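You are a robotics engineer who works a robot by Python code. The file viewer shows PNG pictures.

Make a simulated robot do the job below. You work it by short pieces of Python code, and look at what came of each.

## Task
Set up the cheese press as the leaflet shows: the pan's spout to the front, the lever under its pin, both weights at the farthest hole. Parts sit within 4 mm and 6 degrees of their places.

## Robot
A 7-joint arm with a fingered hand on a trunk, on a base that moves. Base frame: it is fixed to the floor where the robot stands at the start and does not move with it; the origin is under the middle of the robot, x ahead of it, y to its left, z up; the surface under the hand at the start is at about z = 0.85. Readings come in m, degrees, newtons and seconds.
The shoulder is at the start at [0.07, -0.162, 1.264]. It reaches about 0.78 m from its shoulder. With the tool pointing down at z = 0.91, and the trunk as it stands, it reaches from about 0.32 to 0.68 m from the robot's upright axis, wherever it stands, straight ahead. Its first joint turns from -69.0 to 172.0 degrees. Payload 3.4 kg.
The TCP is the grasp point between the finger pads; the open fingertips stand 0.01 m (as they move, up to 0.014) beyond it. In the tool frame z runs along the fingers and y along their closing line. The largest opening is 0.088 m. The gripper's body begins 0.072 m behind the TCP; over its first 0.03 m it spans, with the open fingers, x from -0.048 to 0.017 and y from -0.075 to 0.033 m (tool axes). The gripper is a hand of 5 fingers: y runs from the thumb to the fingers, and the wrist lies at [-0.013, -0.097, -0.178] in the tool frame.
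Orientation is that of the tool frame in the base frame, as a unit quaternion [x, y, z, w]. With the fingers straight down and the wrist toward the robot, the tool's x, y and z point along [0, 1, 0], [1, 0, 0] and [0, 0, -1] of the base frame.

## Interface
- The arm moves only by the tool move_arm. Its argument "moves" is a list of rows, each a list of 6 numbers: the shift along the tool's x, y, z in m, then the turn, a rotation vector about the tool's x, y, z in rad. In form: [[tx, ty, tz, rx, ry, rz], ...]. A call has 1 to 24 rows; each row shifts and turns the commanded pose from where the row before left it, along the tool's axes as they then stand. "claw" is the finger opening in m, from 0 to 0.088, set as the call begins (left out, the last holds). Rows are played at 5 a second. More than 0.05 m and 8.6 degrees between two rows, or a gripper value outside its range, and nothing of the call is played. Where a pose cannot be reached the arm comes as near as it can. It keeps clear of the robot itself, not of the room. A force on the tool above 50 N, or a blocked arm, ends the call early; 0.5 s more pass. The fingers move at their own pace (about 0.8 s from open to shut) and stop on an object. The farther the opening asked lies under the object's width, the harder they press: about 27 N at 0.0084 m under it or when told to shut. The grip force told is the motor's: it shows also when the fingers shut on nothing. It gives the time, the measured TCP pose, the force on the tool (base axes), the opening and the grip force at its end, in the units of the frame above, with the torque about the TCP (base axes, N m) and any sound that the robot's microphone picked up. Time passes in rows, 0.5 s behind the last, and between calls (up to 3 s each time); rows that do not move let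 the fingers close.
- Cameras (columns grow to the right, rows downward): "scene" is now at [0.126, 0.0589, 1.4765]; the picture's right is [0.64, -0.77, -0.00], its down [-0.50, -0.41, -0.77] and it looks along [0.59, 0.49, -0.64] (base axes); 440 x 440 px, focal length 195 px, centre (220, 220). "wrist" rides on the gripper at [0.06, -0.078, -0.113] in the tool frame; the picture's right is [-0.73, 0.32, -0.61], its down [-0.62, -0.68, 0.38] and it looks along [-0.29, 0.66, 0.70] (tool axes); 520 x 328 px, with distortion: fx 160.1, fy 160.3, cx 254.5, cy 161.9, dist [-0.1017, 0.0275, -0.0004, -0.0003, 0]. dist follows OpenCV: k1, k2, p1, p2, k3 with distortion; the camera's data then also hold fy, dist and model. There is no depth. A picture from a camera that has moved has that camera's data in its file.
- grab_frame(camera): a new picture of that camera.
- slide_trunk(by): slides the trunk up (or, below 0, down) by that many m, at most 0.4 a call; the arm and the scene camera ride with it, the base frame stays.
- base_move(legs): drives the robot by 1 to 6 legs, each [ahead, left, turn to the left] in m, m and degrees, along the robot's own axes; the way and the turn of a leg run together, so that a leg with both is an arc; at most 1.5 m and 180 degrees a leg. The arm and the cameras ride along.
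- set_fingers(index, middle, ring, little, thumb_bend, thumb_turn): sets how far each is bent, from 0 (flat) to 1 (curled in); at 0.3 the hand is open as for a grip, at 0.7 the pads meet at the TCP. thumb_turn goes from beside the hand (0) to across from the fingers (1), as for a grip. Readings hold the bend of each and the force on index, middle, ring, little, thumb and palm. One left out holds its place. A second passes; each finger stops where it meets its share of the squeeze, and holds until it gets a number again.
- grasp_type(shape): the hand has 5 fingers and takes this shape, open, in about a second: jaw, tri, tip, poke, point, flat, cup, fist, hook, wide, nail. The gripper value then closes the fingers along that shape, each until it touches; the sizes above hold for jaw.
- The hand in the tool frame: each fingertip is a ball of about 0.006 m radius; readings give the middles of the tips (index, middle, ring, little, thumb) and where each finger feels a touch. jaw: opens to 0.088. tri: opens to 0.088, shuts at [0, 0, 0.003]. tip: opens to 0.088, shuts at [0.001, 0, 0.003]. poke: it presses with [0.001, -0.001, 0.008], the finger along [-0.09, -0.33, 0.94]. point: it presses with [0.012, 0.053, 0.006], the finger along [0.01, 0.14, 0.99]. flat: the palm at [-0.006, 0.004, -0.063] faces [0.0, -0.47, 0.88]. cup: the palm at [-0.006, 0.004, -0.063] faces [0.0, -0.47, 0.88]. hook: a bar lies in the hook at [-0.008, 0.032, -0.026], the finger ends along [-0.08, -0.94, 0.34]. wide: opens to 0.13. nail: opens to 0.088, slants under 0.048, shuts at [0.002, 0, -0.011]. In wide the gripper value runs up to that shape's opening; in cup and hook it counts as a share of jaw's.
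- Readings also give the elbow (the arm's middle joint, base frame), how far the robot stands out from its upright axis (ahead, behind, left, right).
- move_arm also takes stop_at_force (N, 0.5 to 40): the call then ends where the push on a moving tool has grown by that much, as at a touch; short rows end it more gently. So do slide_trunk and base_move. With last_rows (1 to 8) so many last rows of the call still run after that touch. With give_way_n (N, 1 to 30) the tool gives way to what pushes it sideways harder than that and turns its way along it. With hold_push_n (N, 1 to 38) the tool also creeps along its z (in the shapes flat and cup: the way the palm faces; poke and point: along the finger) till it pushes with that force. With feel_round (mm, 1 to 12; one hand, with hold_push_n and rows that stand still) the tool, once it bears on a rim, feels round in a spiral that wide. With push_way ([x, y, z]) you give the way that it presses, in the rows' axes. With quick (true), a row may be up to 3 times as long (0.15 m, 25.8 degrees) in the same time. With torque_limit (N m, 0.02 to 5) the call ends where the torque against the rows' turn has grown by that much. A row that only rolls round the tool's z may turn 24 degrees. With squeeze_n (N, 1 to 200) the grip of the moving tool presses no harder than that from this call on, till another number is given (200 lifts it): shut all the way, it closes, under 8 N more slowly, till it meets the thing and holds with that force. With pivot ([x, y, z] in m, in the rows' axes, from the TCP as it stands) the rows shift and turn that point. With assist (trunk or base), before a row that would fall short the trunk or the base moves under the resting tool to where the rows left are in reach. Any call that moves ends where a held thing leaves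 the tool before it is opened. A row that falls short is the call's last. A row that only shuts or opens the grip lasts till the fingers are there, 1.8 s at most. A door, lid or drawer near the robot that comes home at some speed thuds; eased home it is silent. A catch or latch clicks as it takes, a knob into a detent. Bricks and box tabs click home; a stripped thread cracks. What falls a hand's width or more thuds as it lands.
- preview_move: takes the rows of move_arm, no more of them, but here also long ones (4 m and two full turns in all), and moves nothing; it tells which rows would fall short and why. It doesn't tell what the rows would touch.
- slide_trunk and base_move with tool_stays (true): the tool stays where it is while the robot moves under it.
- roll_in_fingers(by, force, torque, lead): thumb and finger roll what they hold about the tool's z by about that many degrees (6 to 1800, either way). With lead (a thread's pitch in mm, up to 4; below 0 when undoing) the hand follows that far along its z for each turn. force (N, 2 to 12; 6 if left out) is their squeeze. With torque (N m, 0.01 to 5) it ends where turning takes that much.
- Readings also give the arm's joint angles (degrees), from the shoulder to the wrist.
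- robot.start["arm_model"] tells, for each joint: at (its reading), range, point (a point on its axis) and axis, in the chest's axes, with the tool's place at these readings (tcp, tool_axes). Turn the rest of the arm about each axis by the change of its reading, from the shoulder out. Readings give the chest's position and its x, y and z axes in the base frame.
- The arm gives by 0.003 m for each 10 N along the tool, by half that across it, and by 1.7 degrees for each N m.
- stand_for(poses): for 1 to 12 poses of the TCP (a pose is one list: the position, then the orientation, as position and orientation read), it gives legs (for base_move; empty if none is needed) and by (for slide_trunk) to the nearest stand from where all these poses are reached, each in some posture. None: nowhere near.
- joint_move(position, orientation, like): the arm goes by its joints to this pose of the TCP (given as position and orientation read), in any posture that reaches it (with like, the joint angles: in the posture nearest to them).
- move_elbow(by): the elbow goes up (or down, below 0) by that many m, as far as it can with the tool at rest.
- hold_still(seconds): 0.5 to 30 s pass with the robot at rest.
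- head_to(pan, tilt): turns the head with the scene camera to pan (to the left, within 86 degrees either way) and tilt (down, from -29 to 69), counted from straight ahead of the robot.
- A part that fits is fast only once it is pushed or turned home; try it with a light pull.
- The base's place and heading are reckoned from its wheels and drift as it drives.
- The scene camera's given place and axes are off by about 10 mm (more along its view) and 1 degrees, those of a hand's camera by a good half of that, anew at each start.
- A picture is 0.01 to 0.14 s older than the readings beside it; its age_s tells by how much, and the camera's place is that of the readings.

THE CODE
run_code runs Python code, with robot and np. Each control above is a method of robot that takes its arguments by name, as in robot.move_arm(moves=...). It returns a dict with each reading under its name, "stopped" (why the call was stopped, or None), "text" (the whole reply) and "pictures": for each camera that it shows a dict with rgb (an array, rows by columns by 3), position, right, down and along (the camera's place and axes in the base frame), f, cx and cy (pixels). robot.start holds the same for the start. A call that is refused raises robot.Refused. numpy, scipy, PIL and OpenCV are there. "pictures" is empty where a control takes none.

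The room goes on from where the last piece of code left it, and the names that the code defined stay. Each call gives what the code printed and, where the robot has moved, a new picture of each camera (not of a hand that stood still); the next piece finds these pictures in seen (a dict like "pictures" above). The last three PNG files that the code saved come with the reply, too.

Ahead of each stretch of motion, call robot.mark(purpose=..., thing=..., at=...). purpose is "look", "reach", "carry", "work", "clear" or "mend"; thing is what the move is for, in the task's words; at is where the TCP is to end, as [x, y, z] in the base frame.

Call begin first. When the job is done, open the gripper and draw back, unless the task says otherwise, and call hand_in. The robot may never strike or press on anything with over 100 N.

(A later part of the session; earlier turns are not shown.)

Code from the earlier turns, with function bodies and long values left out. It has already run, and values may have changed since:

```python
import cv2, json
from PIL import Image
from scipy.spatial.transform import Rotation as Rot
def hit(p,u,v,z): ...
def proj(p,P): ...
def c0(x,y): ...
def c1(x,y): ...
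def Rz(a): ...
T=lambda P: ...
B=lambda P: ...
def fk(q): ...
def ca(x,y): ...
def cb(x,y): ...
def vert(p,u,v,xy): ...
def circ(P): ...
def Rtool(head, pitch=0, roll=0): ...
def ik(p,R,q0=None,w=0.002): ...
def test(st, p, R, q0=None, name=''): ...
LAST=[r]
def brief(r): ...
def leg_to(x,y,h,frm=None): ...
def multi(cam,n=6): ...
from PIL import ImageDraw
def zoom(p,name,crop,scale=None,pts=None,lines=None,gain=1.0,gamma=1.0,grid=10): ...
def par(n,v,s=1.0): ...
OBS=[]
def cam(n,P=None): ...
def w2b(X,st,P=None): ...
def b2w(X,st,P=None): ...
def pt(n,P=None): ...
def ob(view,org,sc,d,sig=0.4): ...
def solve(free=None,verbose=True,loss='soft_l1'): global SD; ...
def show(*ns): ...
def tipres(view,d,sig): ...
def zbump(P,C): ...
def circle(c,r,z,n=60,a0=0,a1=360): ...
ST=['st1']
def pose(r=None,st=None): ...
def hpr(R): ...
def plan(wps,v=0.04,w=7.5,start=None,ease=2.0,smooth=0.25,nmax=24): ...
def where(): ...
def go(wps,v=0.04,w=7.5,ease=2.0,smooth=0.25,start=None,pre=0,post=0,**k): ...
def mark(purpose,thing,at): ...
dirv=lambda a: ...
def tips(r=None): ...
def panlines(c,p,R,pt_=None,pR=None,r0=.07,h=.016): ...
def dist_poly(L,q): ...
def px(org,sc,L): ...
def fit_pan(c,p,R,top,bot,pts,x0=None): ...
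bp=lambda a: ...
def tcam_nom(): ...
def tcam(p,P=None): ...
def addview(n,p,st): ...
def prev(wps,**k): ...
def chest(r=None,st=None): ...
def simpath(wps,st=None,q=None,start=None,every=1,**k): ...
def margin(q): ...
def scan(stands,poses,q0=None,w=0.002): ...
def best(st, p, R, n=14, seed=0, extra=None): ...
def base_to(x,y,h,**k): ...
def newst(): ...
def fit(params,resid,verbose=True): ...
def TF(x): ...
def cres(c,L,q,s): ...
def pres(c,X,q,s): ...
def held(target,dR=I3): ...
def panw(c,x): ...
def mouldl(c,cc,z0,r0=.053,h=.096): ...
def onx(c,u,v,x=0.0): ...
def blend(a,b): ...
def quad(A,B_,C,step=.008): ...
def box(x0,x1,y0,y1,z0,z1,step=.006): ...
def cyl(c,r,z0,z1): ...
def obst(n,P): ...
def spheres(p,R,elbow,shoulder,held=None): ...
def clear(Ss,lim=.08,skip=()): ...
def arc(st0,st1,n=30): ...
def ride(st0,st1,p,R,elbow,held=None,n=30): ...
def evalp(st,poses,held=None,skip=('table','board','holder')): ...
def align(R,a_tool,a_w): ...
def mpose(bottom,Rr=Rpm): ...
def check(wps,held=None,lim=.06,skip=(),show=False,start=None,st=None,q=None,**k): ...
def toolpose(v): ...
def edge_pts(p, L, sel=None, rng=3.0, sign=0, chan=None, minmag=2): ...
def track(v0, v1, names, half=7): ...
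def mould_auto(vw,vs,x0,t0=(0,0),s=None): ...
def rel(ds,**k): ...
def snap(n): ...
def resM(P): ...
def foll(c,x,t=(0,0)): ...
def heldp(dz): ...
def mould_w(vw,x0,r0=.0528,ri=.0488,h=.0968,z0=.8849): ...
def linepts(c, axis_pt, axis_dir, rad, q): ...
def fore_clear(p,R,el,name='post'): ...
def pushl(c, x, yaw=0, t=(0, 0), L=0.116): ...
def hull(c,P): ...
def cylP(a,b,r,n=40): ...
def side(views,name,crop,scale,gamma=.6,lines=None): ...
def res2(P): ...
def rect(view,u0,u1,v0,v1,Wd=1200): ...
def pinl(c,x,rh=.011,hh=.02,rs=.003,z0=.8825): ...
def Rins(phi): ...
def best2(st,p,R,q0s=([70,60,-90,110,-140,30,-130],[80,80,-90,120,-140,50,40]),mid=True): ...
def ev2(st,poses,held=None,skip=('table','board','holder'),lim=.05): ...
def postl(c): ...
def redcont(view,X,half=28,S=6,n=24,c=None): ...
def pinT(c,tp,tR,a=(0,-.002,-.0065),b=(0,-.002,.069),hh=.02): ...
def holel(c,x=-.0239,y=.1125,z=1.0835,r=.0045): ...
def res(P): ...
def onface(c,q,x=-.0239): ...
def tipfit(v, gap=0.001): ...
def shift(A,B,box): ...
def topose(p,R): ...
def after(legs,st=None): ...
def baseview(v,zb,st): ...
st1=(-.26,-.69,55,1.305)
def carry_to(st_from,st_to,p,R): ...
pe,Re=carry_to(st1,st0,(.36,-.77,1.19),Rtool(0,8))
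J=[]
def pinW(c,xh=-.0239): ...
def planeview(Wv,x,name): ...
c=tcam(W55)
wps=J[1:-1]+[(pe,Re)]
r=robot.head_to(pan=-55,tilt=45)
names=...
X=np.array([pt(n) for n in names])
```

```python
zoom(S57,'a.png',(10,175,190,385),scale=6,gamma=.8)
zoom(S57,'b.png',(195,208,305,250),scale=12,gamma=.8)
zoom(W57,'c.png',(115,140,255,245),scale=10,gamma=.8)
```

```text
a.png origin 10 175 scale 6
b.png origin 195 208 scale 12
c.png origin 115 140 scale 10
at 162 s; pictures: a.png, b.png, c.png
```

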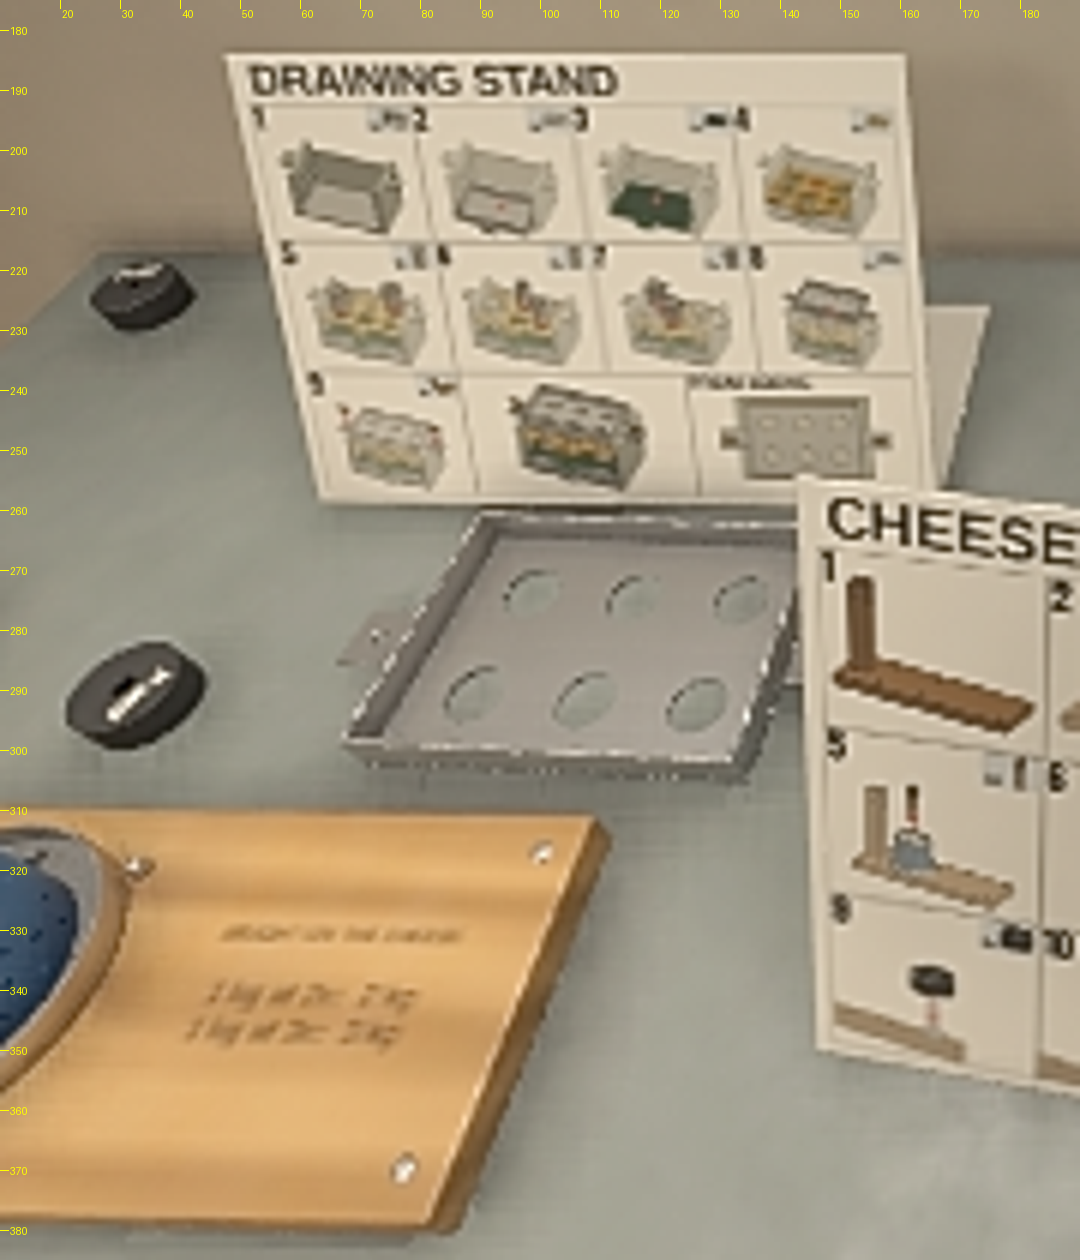

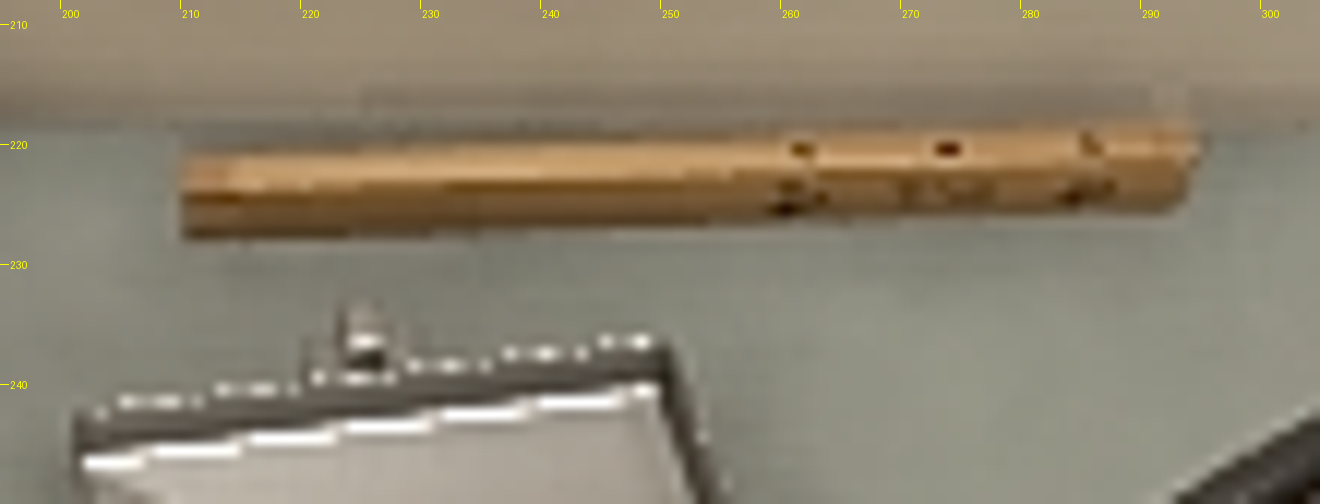

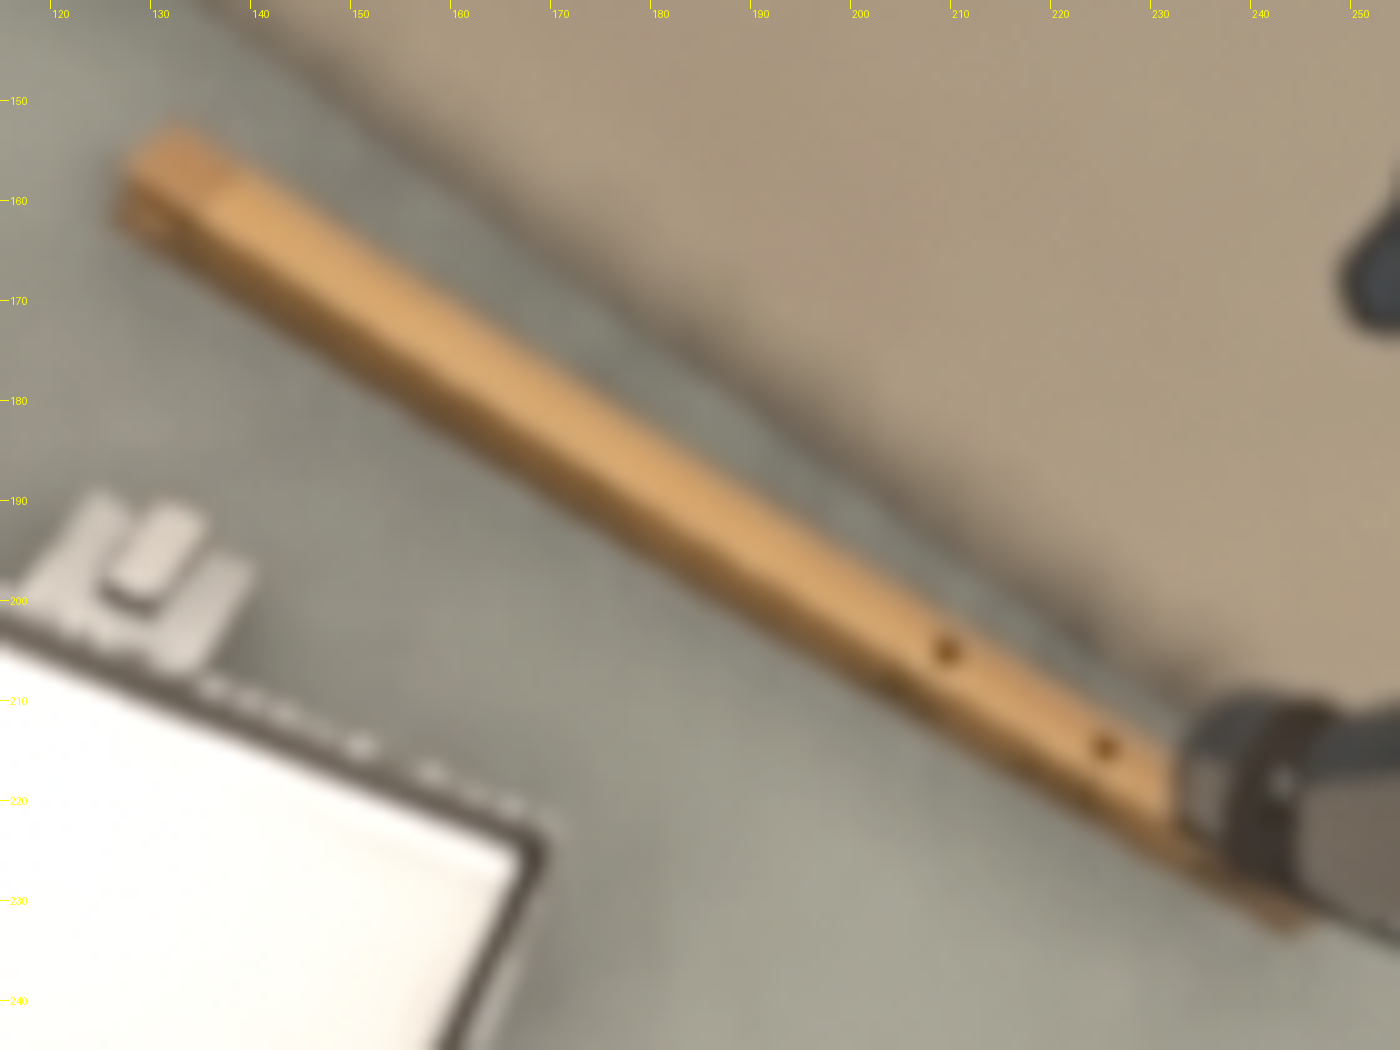

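```python
ob('S57',(10,175),6,{'dlTL':(224,54),'dlTR':(906,54),'dlBL':(320,504),'dlKR':(989,307),'clTL':(797,476),'clBL':(818,1050),'scrBR':(542,852),'scrFR':(403,1169),'brdBR':(594,816,.6),'brdFR':(428,1220,.6),'studBR':(136,866,.6),'w1':(124,690,.6)})
solve(free=['st6','v_S57'],verbose=False); where(); print(chest())
print([(o[1],np.round(proj(cam('S57'),pt(o[1]))[0]-[o[2],o[3]],1).tolist()) for o in OBS if o[0]=='S57'])
def levpts(P):
    # frame: origin at the left end, on the bottom's middle line; +y toward the jaw
    return TF([*P['o'],P['yaw'],0,0])
def levl(c,F,L=.39,t=.016,h=.028,holes=(.237,.293,.349),d=.022,sl=.005):
    o=[np.array([(-t/2,0,h),(t/2,0,h),(t/2,-L,h),(-t/2,-L,h),(-t/2,0,h)]),np.array([(-t/2,0,h),(-t/2,0,h/2+sl),(-t/2,-d,h/2+sl),(-t/2,-d,h/2-sl),(-t/2,0,h/2-sl),(-t/2,0,0),(-t/2,-L,0),(-t/2,-L,h)])]
    o=[np.vstack([np.linspace(a,b,8) for a,b in zip(l[:-1],l[1:])]) for l in o]+[circle((0,-y),.0035,h,12) for y in holes]
    return [proj(c,F(l)) for l in o]
c7,c8=cam('S57'),cam('W57')
oW=lambda L:px((115,140),10,L); oS=lambda L:px((195,208),12,L)
def res(P):
    F=levpts(P); L,t,h=P['s']; e=lambda x,z:F(np.linspace((x,0.01,z),(x,-L-.01,z),30)); H=[F(np.array([(0,-(P['h0']+k*P['dh']),h)])) for k in range(3)]
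    return [cres(c8,e(t/2,h),oW([(240,162),(500,322),(800,510),(1100,695)]),.4),cres(c8,e(-t/2,h),oW([(205,218),(500,395),(800,585),(1100,775)]),.5),cres(c8,e(-t/2,0),oW([(200,277),(500,463),(800,645),(1100,828)]),.4),
      pres(c8,F(np.array([(t/2,0,h),(-t/2,0,h),(-t/2,0,0),(-t/2,-L,0)])),oW([(180,120),(122,170),(105,220),(1290,942)]),.6),pres(c8,np.vstack(H[:2]),oW([(947,651),(1105,747)]),.3),
      pres(c7,np.vstack(H),oS([(802,150),(948,150),(1090,146)])+P['ds'],.35),pres(c7,F(np.array([(t/2,0,h),(-t/2,0,0),(-t/2,-L,0),(t/2,-L,h)])),oS([(182,158),(182,241),(1180,211),(1200,122)])+P['ds'],.5),
      cres(c7,e(-t/2,h),oS([(300,188),(600,177),(1000,163)])+P['ds'],.4)]
LP=fit({'o':([.483,-.574,.852],[.03,.03,.0015]),'yaw':(4,5),'s':([.39,.016,.028],[.02,.003,.005]),'h0':(.237,.02),'dh':(.05625,.001),'ds':([0,0],.4)},res)
Fl=levpts(LP); L=LP['s'][0]; mid=Fl(np.array([(0,-L/2,LP['s'][2])]))[0]; print('middle top',mid)
print('table back edge',[hit(c8,*q,.852).round(4).tolist() for q in oW([(215,0),(520,200),(800,400),(1050,600)])],[hit(c7,*q,.852).round(4).tolist() for q in oS([(50,125),(1280,132)])])
zoom(W57,'a.png',(115,140,255,245),scale=10,gamma=.8,lines=levl(c8,Fl,*LP['s'],holes=[LP['h0']+k*LP['dh'] for k in range(3)])+[proj(c8,np.linspace((x,-.5,.852),(x,-1,.852),20)) for x in(.538,.548)])
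```

```text
at [ 0.3595 -0.7583  1.1889] head/pitch/roll [0.2 8.  0.3]
(np.float64(-0.25947748610079957), np.float64(-0.6821827820269961), np.float64(55.66343568359545), np.float64(1.3034))
[('dlTL', [0.1, -0.2]), ('dlTR', [-0.2, 0.1]), ('dlBL', [0.1, -0.1]), ('dlKR', [-0.2, -0.3]), ('clTL', [-0.2, 0.1]), ('clBL', [0.1, -0.3]), ('scrBR', [0.0, 0.0]), ('scrFR', [0.3, 0.1]), ('brdBR', [-0.1, 0.1]), ('brdFR', [-0.4, 0.7]), ('studBR', [0.5, 0.4]), ('w1', [-0.0, -0.5])]
  o [ 0.4854 -0.5733  0.8517] +- [0.001  0.0009 0.0014]
  yaw 3.2945 +- 0.1504
  s [0.3951 0.0189 0.0284] +- [0.0022 0.0009 0.0013]
  h0 0.2401 +- 0.0014
  dh 0.0564 +- 0.0007
  ds [-0.3812 -0.0883] +- [0.195  0.1816]
  res [[1.4, -1.0, -2.0, -2.3], [0.4, -1.8, -1.4, 0.2], [0.0, -0.7, -1.0, 0.4], [-0.0, -0.8, 0.3, -1.2, 0.8, -0.2, 1.0, -0.8], [0.8, -0.9, 0.9, -0.9], [-0.2, 0.8, -0.6, -0.4, -0.1, -0.6], [0.0, -0.2, 0.6, 0.2, 0.9, -0.5, -1.8, 0.2], [0.1, -0.1, -0.2]]
middle top [ 0.4967 -0.7706  0.8801]
table back edge [[0.5446, -0.5445, 0.852], [0.5527, -0.641, 0.852], [0.555, -0.7412, 0.852], [0.5493, -0.8425, 0.852]] [[0.5408, -0.5166, 0.852], [0.5417, -1.0192, 0.852]]
a.png origin 115 140 scale 10
at 162 s; pictures: a.png
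```

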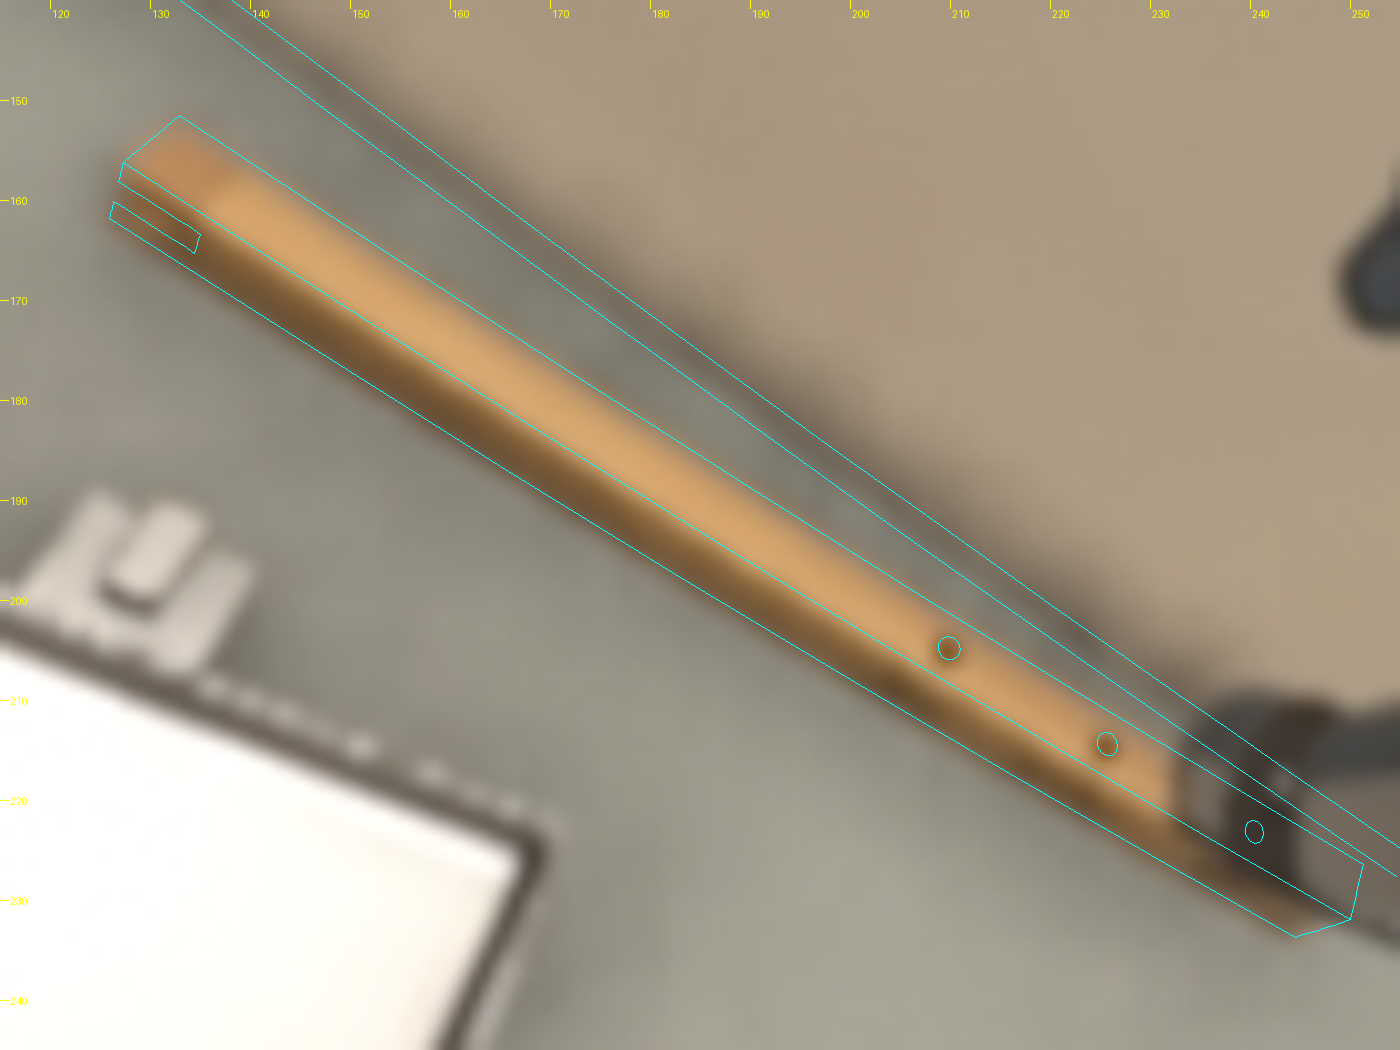

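```python
obst('wall',box(.543,.544,-1.2,.4,.85,1.5,step=.008))
RL=Rtool(3.3,4); G=np.array([.4967-.003,-.7715,.871])
wps=[((.45,-.768,1.08),RL),((.485,-.7715,.97),RL),((.4905,-.7715,.915),RL,.02)]
q=check(wps+[(G,RL,.01)],show=True,skip=('table',),lim=.07)
r=prev(wps+[(G,RL,.01)]); print(r['text'][:600])
```

```text
[  21.  135.  -57.  119. -123.   31.  -87.] 0.0 [ 0.07 -0.9   1.5 ]
[  21.  130.  -58.  114. -124.   30.  -89.] 0.0 [ 0.09 -0.9   1.48]
[  18.  123.  -58.  106. -123.   28.  -92.] 0.0 [ 0.12 -0.89  1.45]
[  15.  117.  -57.   98. -121.   26.  -97.] 0.0 [ 0.14 -0.89  1.42]
[  12.  110.  -55.   90. -120.   24. -102.] 0.0 [ 0.16 -0.88  1.39]
[  11.  103.  -54.   84. -122.   24. -104.] 0.0 [ 0.17 -0.88  1.36]
[  10.   96.  -52.   76. -123.   23. -107.] 0.0 [ 0.18 -0.88  1.32]
[  11.   90.  -51.   70. -124.   22. -111.] 0.0 [ 0.18 -0.87  1.29]
[  12.   86.  -51.   65. -124.   22. -114.] 0.0 [ 0.18 -0.87  1.27]
[  13.   83.  -52.   61. -124.   21. -116.] 0.0 [ 0.18 -0.86  1.25]
[  14.   80.  -52.   58. -123.   20. -119.] 0.0 [ 0.18 -0.86  1.23]
[  15.   78.  -52.   55. -123.   19. -121.] 0.0 [ 0.18 -0.85  1.22]
[  16.   76.  -53.   52. -121.   18. -123.] 0.0 [ 0.18 -0.85  1.21]
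[  17.   74.  -54.   49. -120.   17. -126.] 0.0 [ 0.18 -0.84  1.21]
[  18.   72.  -55.   47. -118.   16. -128.] 0.0 [ 0.18 -0.83  1.2 ]
[  19.   72.  -56.   46. -117.   16. -129.] 0.0 [ 0.18 -0.83  1.2 ]
clear {'wall': (-0.008, 'step', 15, 'sphere', 3), 'tray2': (0.045, 'step', 15, 'sphere', 0), 'cheese leaflet': (0.05, 'step', 15, 'sphere', 21)} end q [  19.   72.  -56.   46. -117.   16. -129.] elbow [ 0.18 -0.83  1.2 ]
16 rows: every row is in reach
every row is in reach
fingertips at the last pose, as now bent (base frame): [[0.856, -0.679, 0.871], [0.853, -0.693, 0.871], [0.816, -0.698, 0.918], [0.813, -0.708, 0.924], [0.805, -0.674, 0.868]]
at 162 s; pictures: scene, wrist
```

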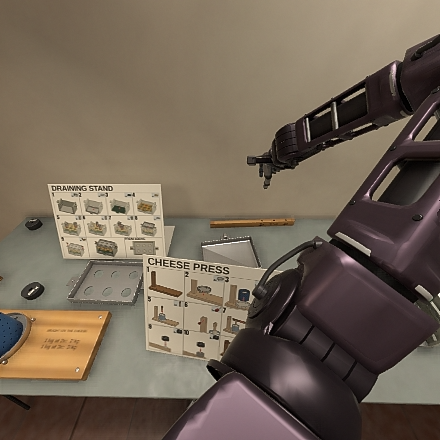

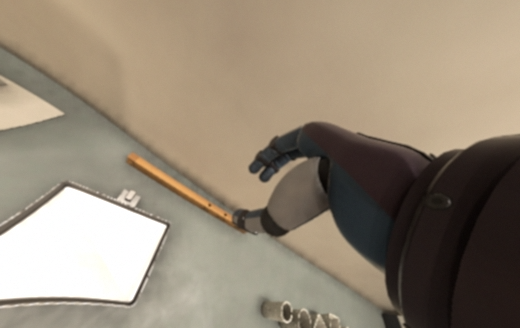

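```python
wps=[((.45,-.768,1.08),RL),((.483,-.7715,.97),RL),((.488,-.7715,.912),RL,.025)]
r=go(wps,claw=0.034,post=1)
snap(58)
c8=cam('W58')
zoom(W58,'a.png',(20,30,340,300),scale=4,gamma=.8,lines=levl(c8,Fl,*LP['s'],holes=[LP['h0']+k*LP['dh'] for k in range(3)])+[proj(c8,np.linspace((x,-.5,.852),(x,-1,.852),20)) for x in(.543,)])
p,R=pose(); o=chest(); sh=np.array([o[0],o[1],o[3]])+Rz(o[2])@[.069,-.16,0]
print(clear([spheres(p,R,b2w(r['elbow'],ST[0]),sh)],.09))
```

```text
stopped: None | time 165.7 | position [0.8238, -0.6779, 0.9113] | force [-0.8, 0.2, 0.7] | wrist_torque [0.01, 0.04, 0.06] | width 0.0318 | grip_force 0.0 | finger forces [0.1, 0.0, 0.0, 0.0, 0.1, 0.0] | joint angles [5.6, 79.9, -41.6, 60.4, -127.2, 21.5, -117.2] | elbow [0.4962, -0.6778, 1.2356] | robot x, y, heading [0.1237, -0.3845, 39.6] | trunk travel left (down, up) [-0.79, 0.15]
   extra: {"joints allow a turn about the tool's z of": [80.0, 0.0]}
  at [ 0.4894 -0.7718  0.9113] head/pitch/roll [ 3.4  4.2 -0.1]
a.png origin 20 30 scale 4
{'cheese leaflet': (0.08, 'step', 0, 'sphere', 21), 'wall': (-0.004, 'step', 0, 'sphere', 3), 'table': (0.074, 'step', 0, 'sphere', 2), 'tray2': (0.069, 'step', 0, 'sphere', 0)}
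at 166 s; pictures: scene, wrist, a.png
```

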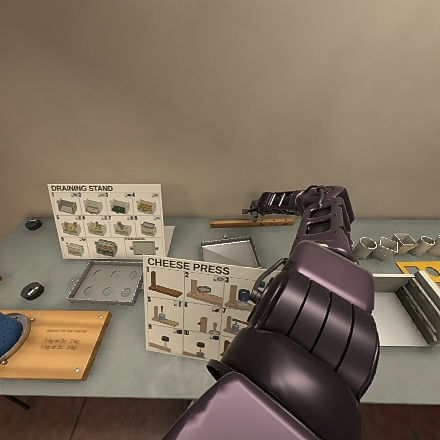

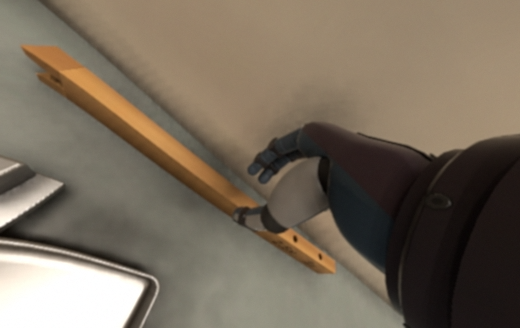

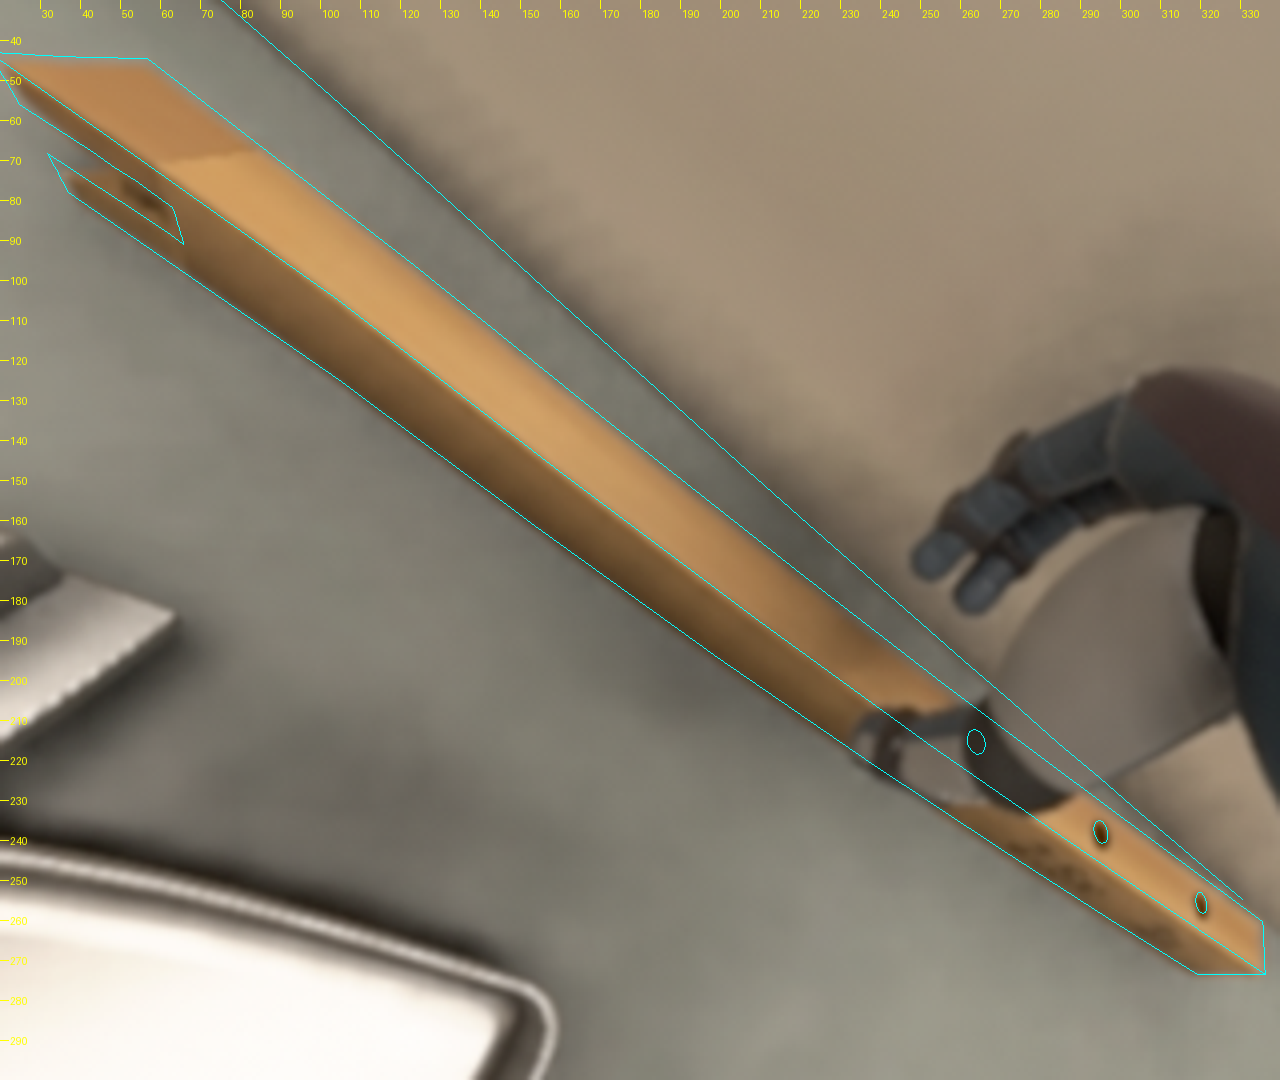

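```python
zoom(W58,'a.png',(10,35,100,105),scale=14,gamma=.7)
zoom(W58,'b.png',(260,215,345,285),scale=14,gamma=.7)
def sideview(c,F,x,y0,y1,z0,z1,S=16000,gamma=.6):
    Y,Zz=np.meshgrid(np.arange(y0,y1,-1/S),np.arange(z1,z0,-1/S)); q=proj(c,F(np.c_[np.full(Y.size,x),Y.ravel(),Zz.ravel()])).astype(np.float32).reshape(*Y.shape,2)-.5
    im=Image.fromarray(np.clip((cv2.remap(c['rgb'],q[...,0],q[...,1],cv2.INTER_CUBIC)/255.)**gamma*255,0,255).astype(np.uint8)); d=ImageDraw.Draw(im)
    for y in np.arange(np.floor(y0*200)/200,y1,-.005): X=(y0-y)*S; d.line([(X,0),(X,12)],fill=(0,255,255)); d.text((X+2,14),'%.3f'%y,fill=(255,255,0))
    for z in np.arange(np.ceil(z0*200)/200,z1,.005): X=(z1-z)*S; d.line([(0,X),(12,X)],fill=(0,255,255)); d.text((14,X-5),'%.3f'%z,fill=(255,255,0))
    return im
A=sideview(c8,Fl,-.0087,.01,-.05,-.008,.036,S=11000); B=sideview(cam('W16'),Fl,-.0087,.01,-.05,-.008,.036,S=11000)
Image.fromarray(np.hstack([np.array(A),np.array(B)])).save('c.png')
```

```text
a.png origin 10 35 scale 14
b.png origin 260 215 scale 14
at 166 s; pictures: a.png, b.png, c.png
```

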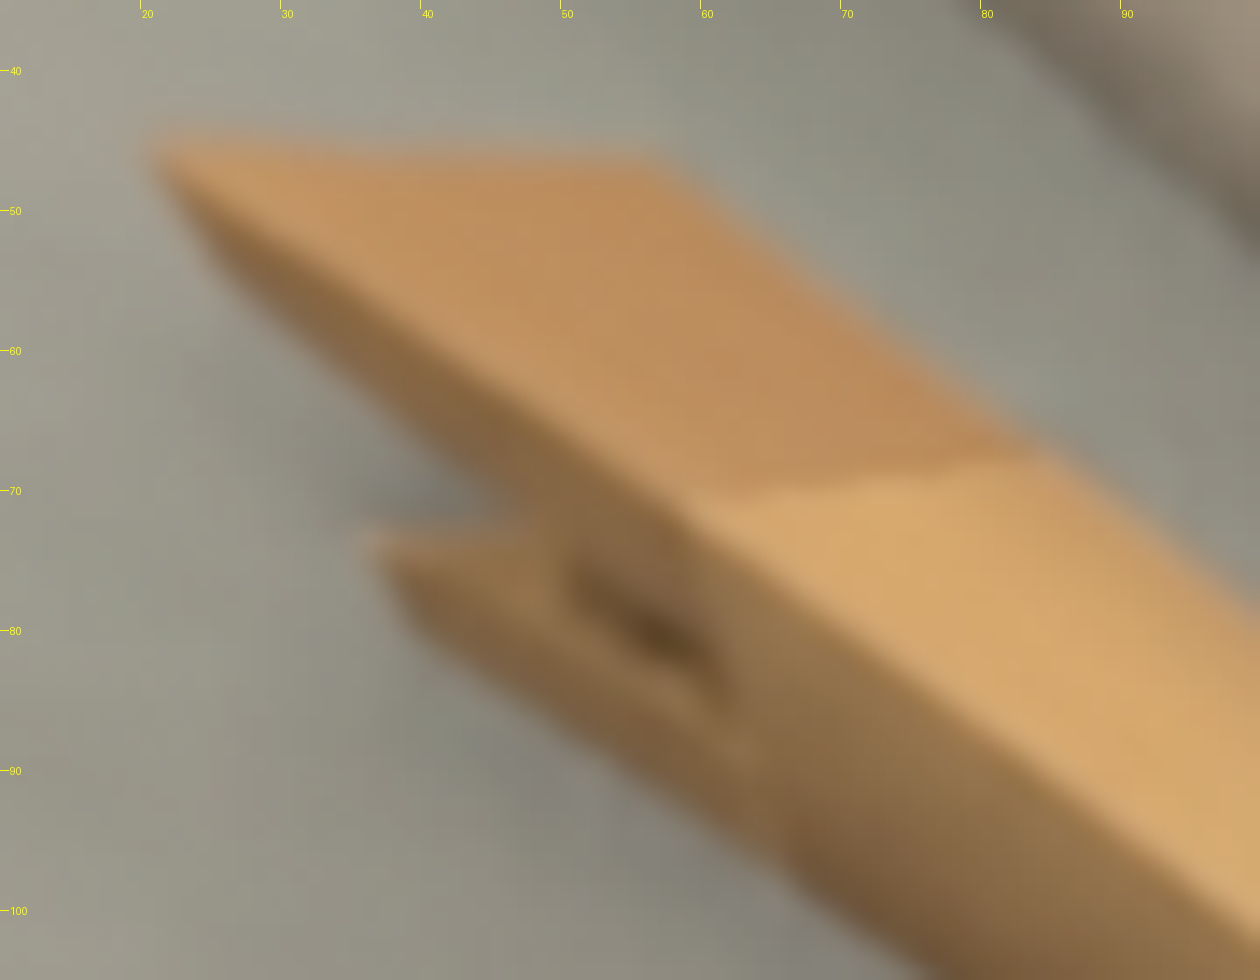

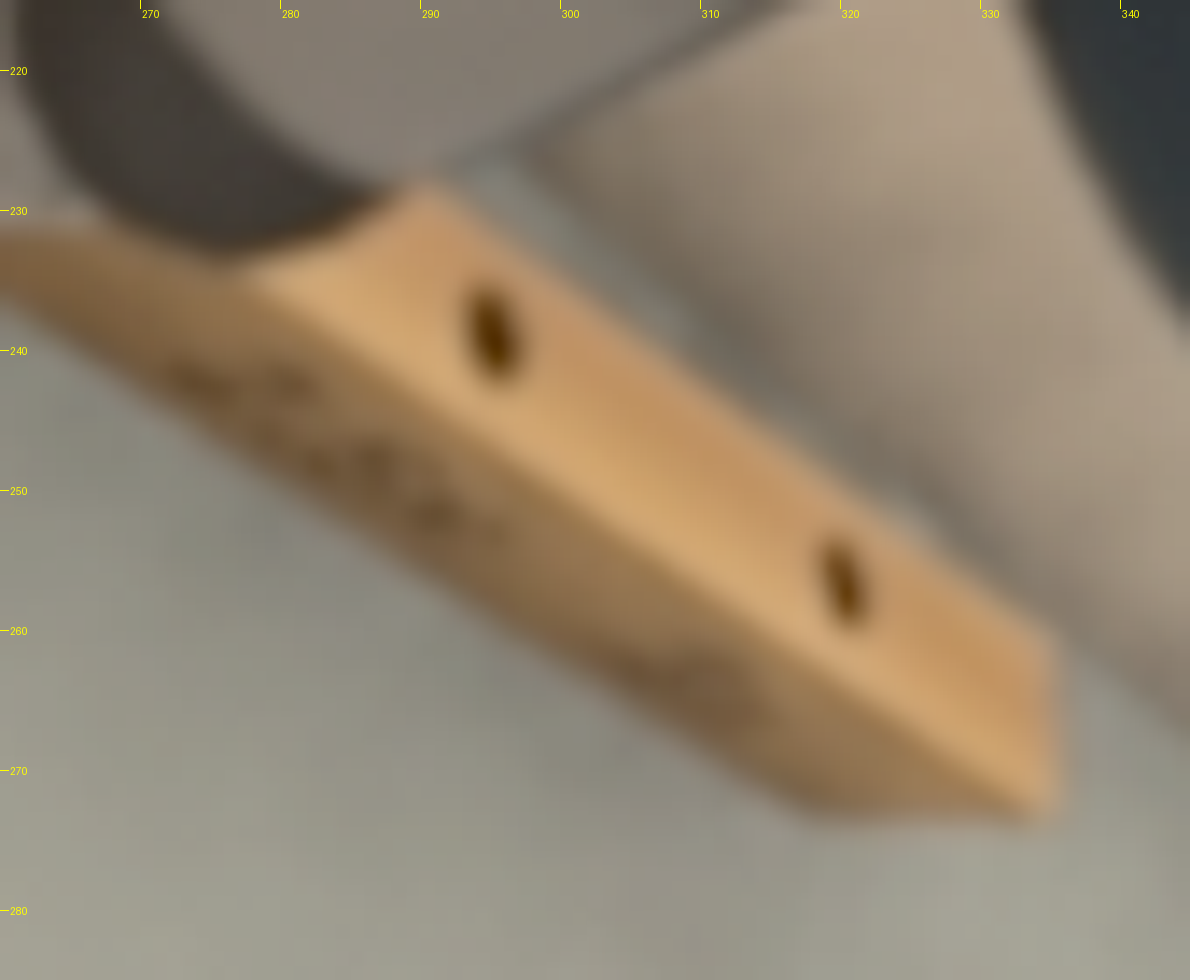

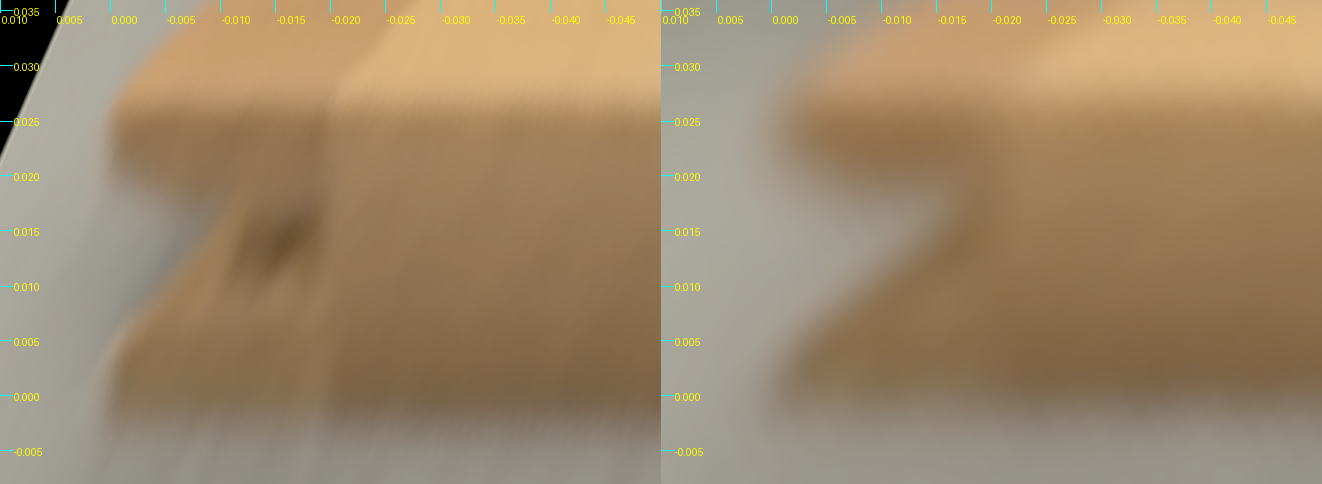

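```python
c9=cam('W58'); oA=lambda L:px((10,35),14,L); oB=lambda L:px((260,215),14,L); oC=lambda L:px((20,30),4,L)
def res9(P):
    F=levpts(P); L,t,h=P['s']; e=lambda x,z:F(np.linspace((x,0.01,z),(x,-L-.01,z),60)); H=[F(np.array([(0,-(P['h0']+k*P['dh']),h)])) for k in range(3)]
    return [pres(c9,F(np.array([(t/2,0,h),(-t/2,0,h),(-t/2,0,0)])),oA([(655,152),(135,140),(420,630)]),.7),pres(c9,F(np.array([(t/2,-L,h),(-t/2,-L,h),(-t/2,-L,0)])),oB([(1052,637),(1062,822),(812,822)]),.5),pres(c9,np.vstack(H[1:]),oB([(494,335),(843,583)]),.3),
      cres(c9,e(t/2,h),np.vstack([oA([(1040,448),(1250,610)]),oB([(500,238),(900,528)])]),.4),cres(c9,e(-t/2,h),np.vstack([oA([(700,525),(1250,935)]),oB([(300,312),(800,650)])]),.4),cres(c9,e(-t/2,0),np.vstack([oA([(760,855),(930,975)]),oB([(100,375),(500,625)])]),.4)]
def resB(P):
    Q=dict(P); Q['o']=P['o']+P['d']; return res9(P)+res(Q)
LP2=fit({'o':(LP['o'],[.005,.005,.002]),'d':([0,0,0],.001),'yaw':(3.3,2),'s':(LP['s'],[.005,.002,.003]),'h0':(.24,.005),'dh':(.05625,.001),'ds':([0,0],.4)},resB)
Fl=levpts(LP2); L,t,h=LP2['s']; mid=Fl(np.array([(0,-L/2-.0,h/2)]))[0]; tp,tR=toolpose('W58'); print(mid,tp,'in tool',tR.T@(mid-tp))
```

```text
o [ 0.4834 -0.577   0.8532] +- [0.0007 0.0012 0.0014]
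  d [ 0.0928 -0.0036 -0.2514] +- [0.0019 0.0011 0.0043]
  yaw 3.282 +- 0.0482
  s [0.3863 0.0176 0.0289] +- [0.0033 0.0003 0.0005]
  h0 0.2335 +- 0.0024
  dh 0.0568 +- 0.0007
  ds [-8.7616 19.1715] +- [0.3733 0.3084]
  res [[0.4, 0.7, 0.2, 0.5, -0.9, 0.9], [0.2, 0.8, -0.2, -0.2, 0.4, -0.4], [-1.3, -1.5, 1.2, -0.0], [0.1, -0.1, 0.2, -0.4], [-0.3, 0.7, 1.1, 0.7], [-2.0, -1.7, 1.6, 0.6], [10.7, 4.3, -1.3, -6.2], [7.2, 1.3, -2.0, -4.1], [8.7, 3.2, -1.8, -5.0], [-2.8, -11.5, -3.5, -12.1, -2.1, -10.6, 2.7, 7.0], [-0.3, 2.1, 3.6, 8.5], [1.0, 1.6, -6.4, 0.6, -12.8, 0.6], [24.6, 0.3, 25.0, -2.7, -12.0, -2.4, -14.9, 1.7], [-2.0, -0.2, -0.2]]
[ 0.4945 -0.7698  0.8676] [ 0.4903 -0.7718  0.9119] in tool [0.0018 0.001  0.0445]
at 166 s; pictures: none, as the robot has not moved
```

```python
c8=cam('W57')
LP2=fit({'o':(LP['o'],[.005,.005,.002]),'d':([0,0,0],.001),'yaw':(3.3,2),'s':(LP['s'],[.005,.002,.003]),'h0':(.24,.005),'dh':(.05625,.001),'ds':([0,0],.4)},resB)
Fl=levpts(LP2); L,t,h=LP2['s']; mid=Fl(np.array([(0,-L/2-.0,h/2)]))[0]; tp,tR=toolpose('W58'); print(mid,tp,'in tool',tR.T@(mid-tp))
```

```text
o [ 0.4853 -0.5737  0.8501] +- [0.0004 0.0006 0.0008]
  d [0.0006 0.0006 0.0002] +- [0.0005 0.0005 0.0009]
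  yaw 3.1981 +- 0.0441
  s [0.3944 0.0181 0.029 ] +- [0.0017 0.0003 0.0004]
  h0 0.2407 +- 0.0012
  dh 0.0566 +- 0.0005
  ds [-0.359  -0.0219] +- [0.1849 0.1566]
  res [[0.6, 0.5, 0.0, 0.1, -1.3, -0.0], [-0.1, 1.1, -0.5, 0.3, 0.6, -0.0], [-0.4, -0.3, 0.0, -0.0], [0.6, 0.4, -0.1, -0.8], [0.0, 0.9, 0.6, 0.1], [-1.1, -0.8, 1.5, 0.4], [1.2, -1.3, -2.4, -2.9], [0.8, -1.5, -1.3, 0.2], [0.2, -0.6, -1.1, 0.2], [-0.1, -0.7, 0.6, -1.4, 1.0, -0.2, 0.3, -1.0], [0.9, -0.5, 1.0, -0.4], [-0.0, 0.8, -0.3, -0.3, 0.2, -0.4], [-0.1, -0.2, 0.5, 0.2, 0.4, -0.3, -2.2, 0.5], [0.4, 0.1, -0.1]]
[ 0.4963 -0.7706  0.8646] [ 0.4903 -0.7718  0.9119] in tool [0.0009 0.0026 0.0476]
at 166 s; pictures: none, as the robot has not moved
```

```python
p,R=pose(); d=np.array([.4945,-.7710,.871])-tp
r=go([(p+[d[0],d[1],-.018],Rtool(3.2,4)),(p+d,None)],v=.005,ease=1,smooth=.1,post=1,stop_at_force=4)
if r['stopped'] is None:
    snap(59)
    r=robot.move_arm(moves=[[0]*6]*3,claw=0.0,squeeze_n=30); brief(r); print(r['touch'],r['fingertips'])
snap(60)
c9=cam('W60')
zoom(W60,'a.png',(0,0,380,300),scale=3,gamma=.8,lines=levl(c9,Fl,*LP2['s'],holes=[LP2['h0']+k*LP2['dh'] for k in range(3)]))
```

```text
stopped: None | time 168.1 | position [0.829, -0.679, 0.8705] | force [-0.4, 0.3, -0.6] | wrist_torque [-0.02, -0.01, -0.01] | width 0.0318 | grip_force 0.1 | finger forces [0.0, 0.0, 0.0, 0.0, 0.1, 0.0] | joint angles [12.2, 70.9, -43.5, 47.9, -122.4, 19.3, -129.6] | elbow [0.502, -0.6532, 1.1919] | robot x, y, heading [0.1237, -0.3845, 39.6] | trunk travel left (down, up) [-0.79, 0.15]
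   extra: {"joints allow a turn about the tool's z of": [60.0, 0.0]}
  at [ 0.4947 -0.7714  0.8705] head/pitch/roll [ 2.9  4.2 -0.1]
stopped: None | time 169.9 | position [0.8291, -0.6792, 0.8704] | force [0.4, 0.1, 0.0] | wrist_torque [0.03, 0.0, -0.01] | width 0.0078 | grip_force 27.2 | finger forces [13.9, 13.1, 0.0, 0.1, 27.2, 0.1] | joint angles [12.2, 70.8, -43.5, 47.8, -122.5, 19.3, -129.5] | elbow [0.502, -0.6532, 1.1919] | robot x, y, heading [0.1237, -0.3845, 39.6] | trunk travel left (down, up) [-0.79, 0.15]
   extra: {'mean force': [-0.1, -0.01, 0.09], 'touch': [[0.0087, 0.0078, 0.0042], [-0.0054, 0.0091, 0.0032], None, None, [0.0011, -0.0101, 0.0021]], "joints allow a turn about the tool's z of": [60.0, 0.0]}
[[0.0087, 0.0078, 0.0042], [-0.0054, 0.0091, 0.0032], None, None, [0.0011, -0.0101, 0.0021]] [[0.0087, 0.0096, 0.004], [-0.0049, 0.0125, 0.0031], [-0.021, -0.0063, -0.0523], [-0.03, -0.0072, -0.0576], [0.001, -0.0124, 0.0017]]
a.png origin 0 0 scale 3
at 170 s; pictures: scene, wrist, a.png
```

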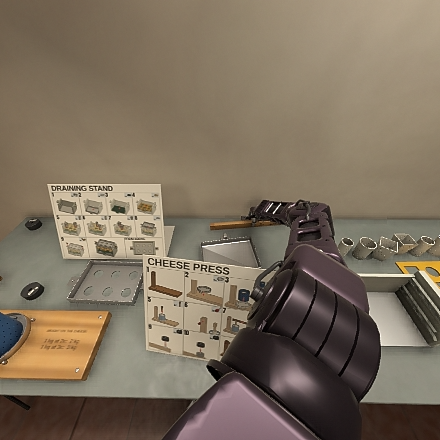

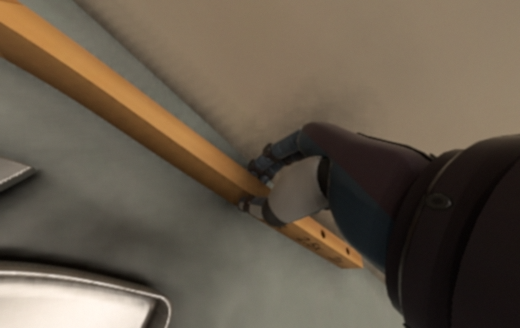

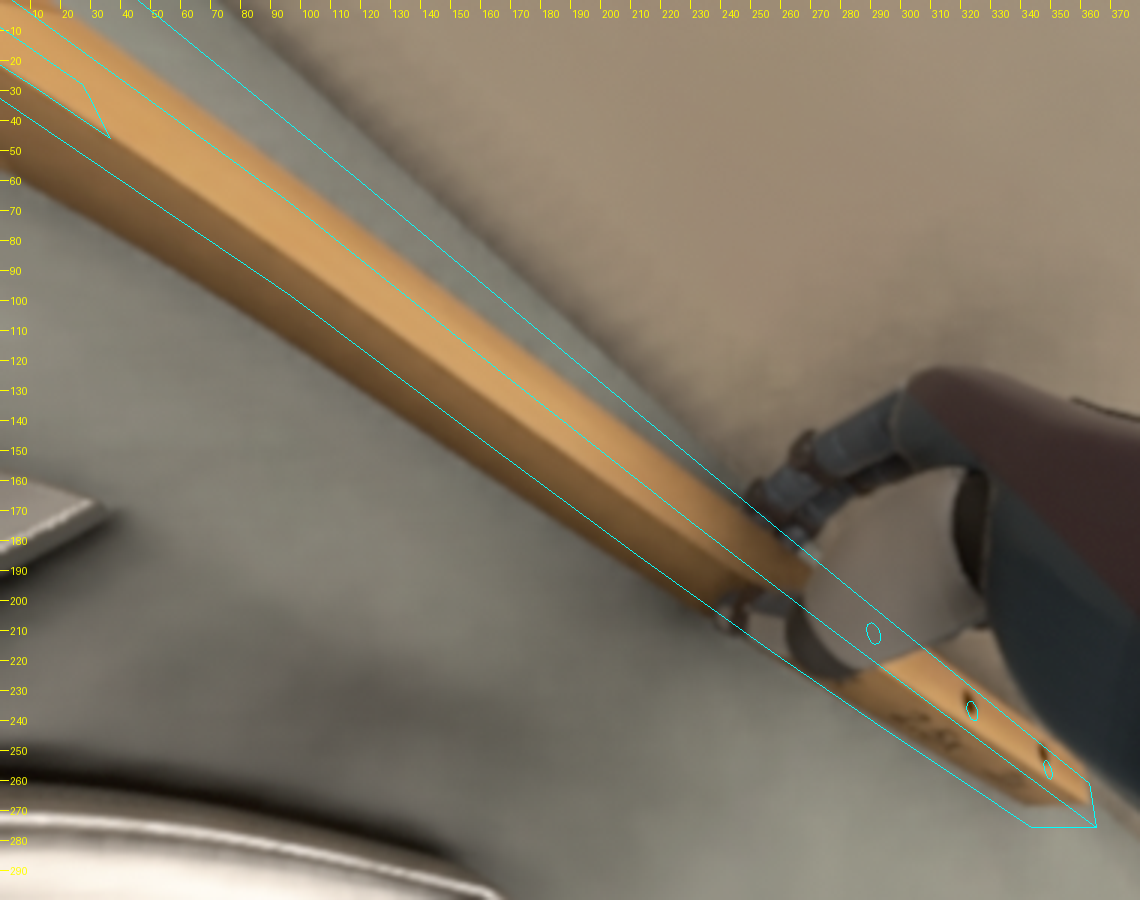

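```python
LL,LT,LH,LH0,LDH=.3944,.018,.029,.2405,.0564
def levT(P):
    # lever frame -> tool frame; P['c']: middle of the lever in the tool; P['a']: yaw, tilt (jaw up), roll in degrees
    R0=np.array([[0,1,0],[1,0,0],[0,0,-1.]]); Rl=R0@Rot.from_euler('zxy',P['a'],degrees=True).as_matrix()
    f=lambda X:(np.atleast_2d(X)-[0,-LL/2,LH/2])@Rl.T+P['c']; return f,Rl
def edgefind(im,L,n=14,half=5,sign=None,chan=None):
    # strongest colour step across a projected line
    out=[]; img=cv2.GaussianBlur(im.astype(np.float32),(0,0),.6)
    for i in np.linspace(1,len(L)-2,n).astype(int):
        q=L[i]; e=L[i+1]-L[i-1]; e/=np.linalg.norm(e); nn=np.array([-e[1],e[0]]); s=np.arange(-half,half+.01,.2)
        prof=np.mean([cv2.remap(img,(q[0]+k*e[0]+s*nn[0]-.5).astype(np.float32)[None],(q[1]+k*e[1]+s*nn[1]-.5).astype(np.float32)[None],cv2.INTER_CUBIC)[0] for k in(-2,-1,0,1,2)],0)
        v=prof@chan; g=cv2.GaussianBlur(np.abs(np.gradient(v))[None],(0,0),3)[0]; j=g.argmax()
        if 2<j<len(s)-3 and 3<q[0]<im.shape[1]-3 and 3<q[1]<im.shape[0]-3: out.append(q+s[j]*nn)
    return np.array(out)
def levfit(Wv,P0,holes=None,left=(-.035,-.165),right=(-.285,-.385),show=None,halfs=(7,3),extra=None):
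    c=tcam(Wv); P=dict(P0); E=[((LT/2,LH),np.array([1,0,-1.])),((-LT/2,LH),np.array([1,1,.5])),((-LT/2,0),np.array([0,.5,1.]))]
    for half in halfs:
        f,_=levT(P); obs=[]
        for (x,z),ch in E:
            q=[edgefind(Wv['rgb'],proj(c,f(np.linspace((x,a,z),(x,b,z),40))),n=n,half=half*k,chan=ch) for (a,b),n,k in((left,12,1),(right,6,.6)) if a is not None]
            obs.append(np.vstack([a for a in q if len(a)]))
        def res(Q):
            f,_=levT(Q); out=[cres(c,f(np.linspace((x,.0,z),(x,-LL,z),60)),o,.5) for ((x,z),_),o in zip(E,obs)]
            if holes is not None: out.append(pres(c,f([(0,-LH0-k*LDH,LH) for k in(1,2)]),holes,.3))
            if extra is not None: out+=extra(f)
            return out
        P=fit({'c':(P0['c'],[.003,.001,.002]),'a':(P0['a'],[3,3,3])},res,verbose=False)
    f,Rl=levT(P); print('lever in tool c',P['c'].round(4),'a',P['a'].round(2),'jaw',f((0,0,LH/2))[0].round(4),'rms',[round(float(np.sqrt(np.mean(np.square(a)))),1) for a in res(P)])
    if show: zoom(Wv,show,(0,0,380,300),scale=3,gamma=.8,pts=np.vstack(obs),lines=levl(c,f,LL,LT,LH,holes=[LH0+k*LDH for k in range(3)]))
    return P
zoom(W60,'b.png',(300,215,375,280),scale=14,gamma=.7)
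LG=levfit(W60,{'c':np.array([0.0005,-.001,.005]),'a':np.array([4.5,0,3.])},left=(-.01,-.165),right=(-.30,-.385),show='a.png')
```

```text
b.png origin 300 215 scale 14
lever in tool c [-0.0003 -0.0026  0.0055] a [ 3.58 -0.2   4.18] jaw [ 0.1965 -0.015   0.0053] rms [0.6, 0.2, 0.2]
a.png origin 0 0 scale 3
at 170 s; pictures: b.png, a.png
```

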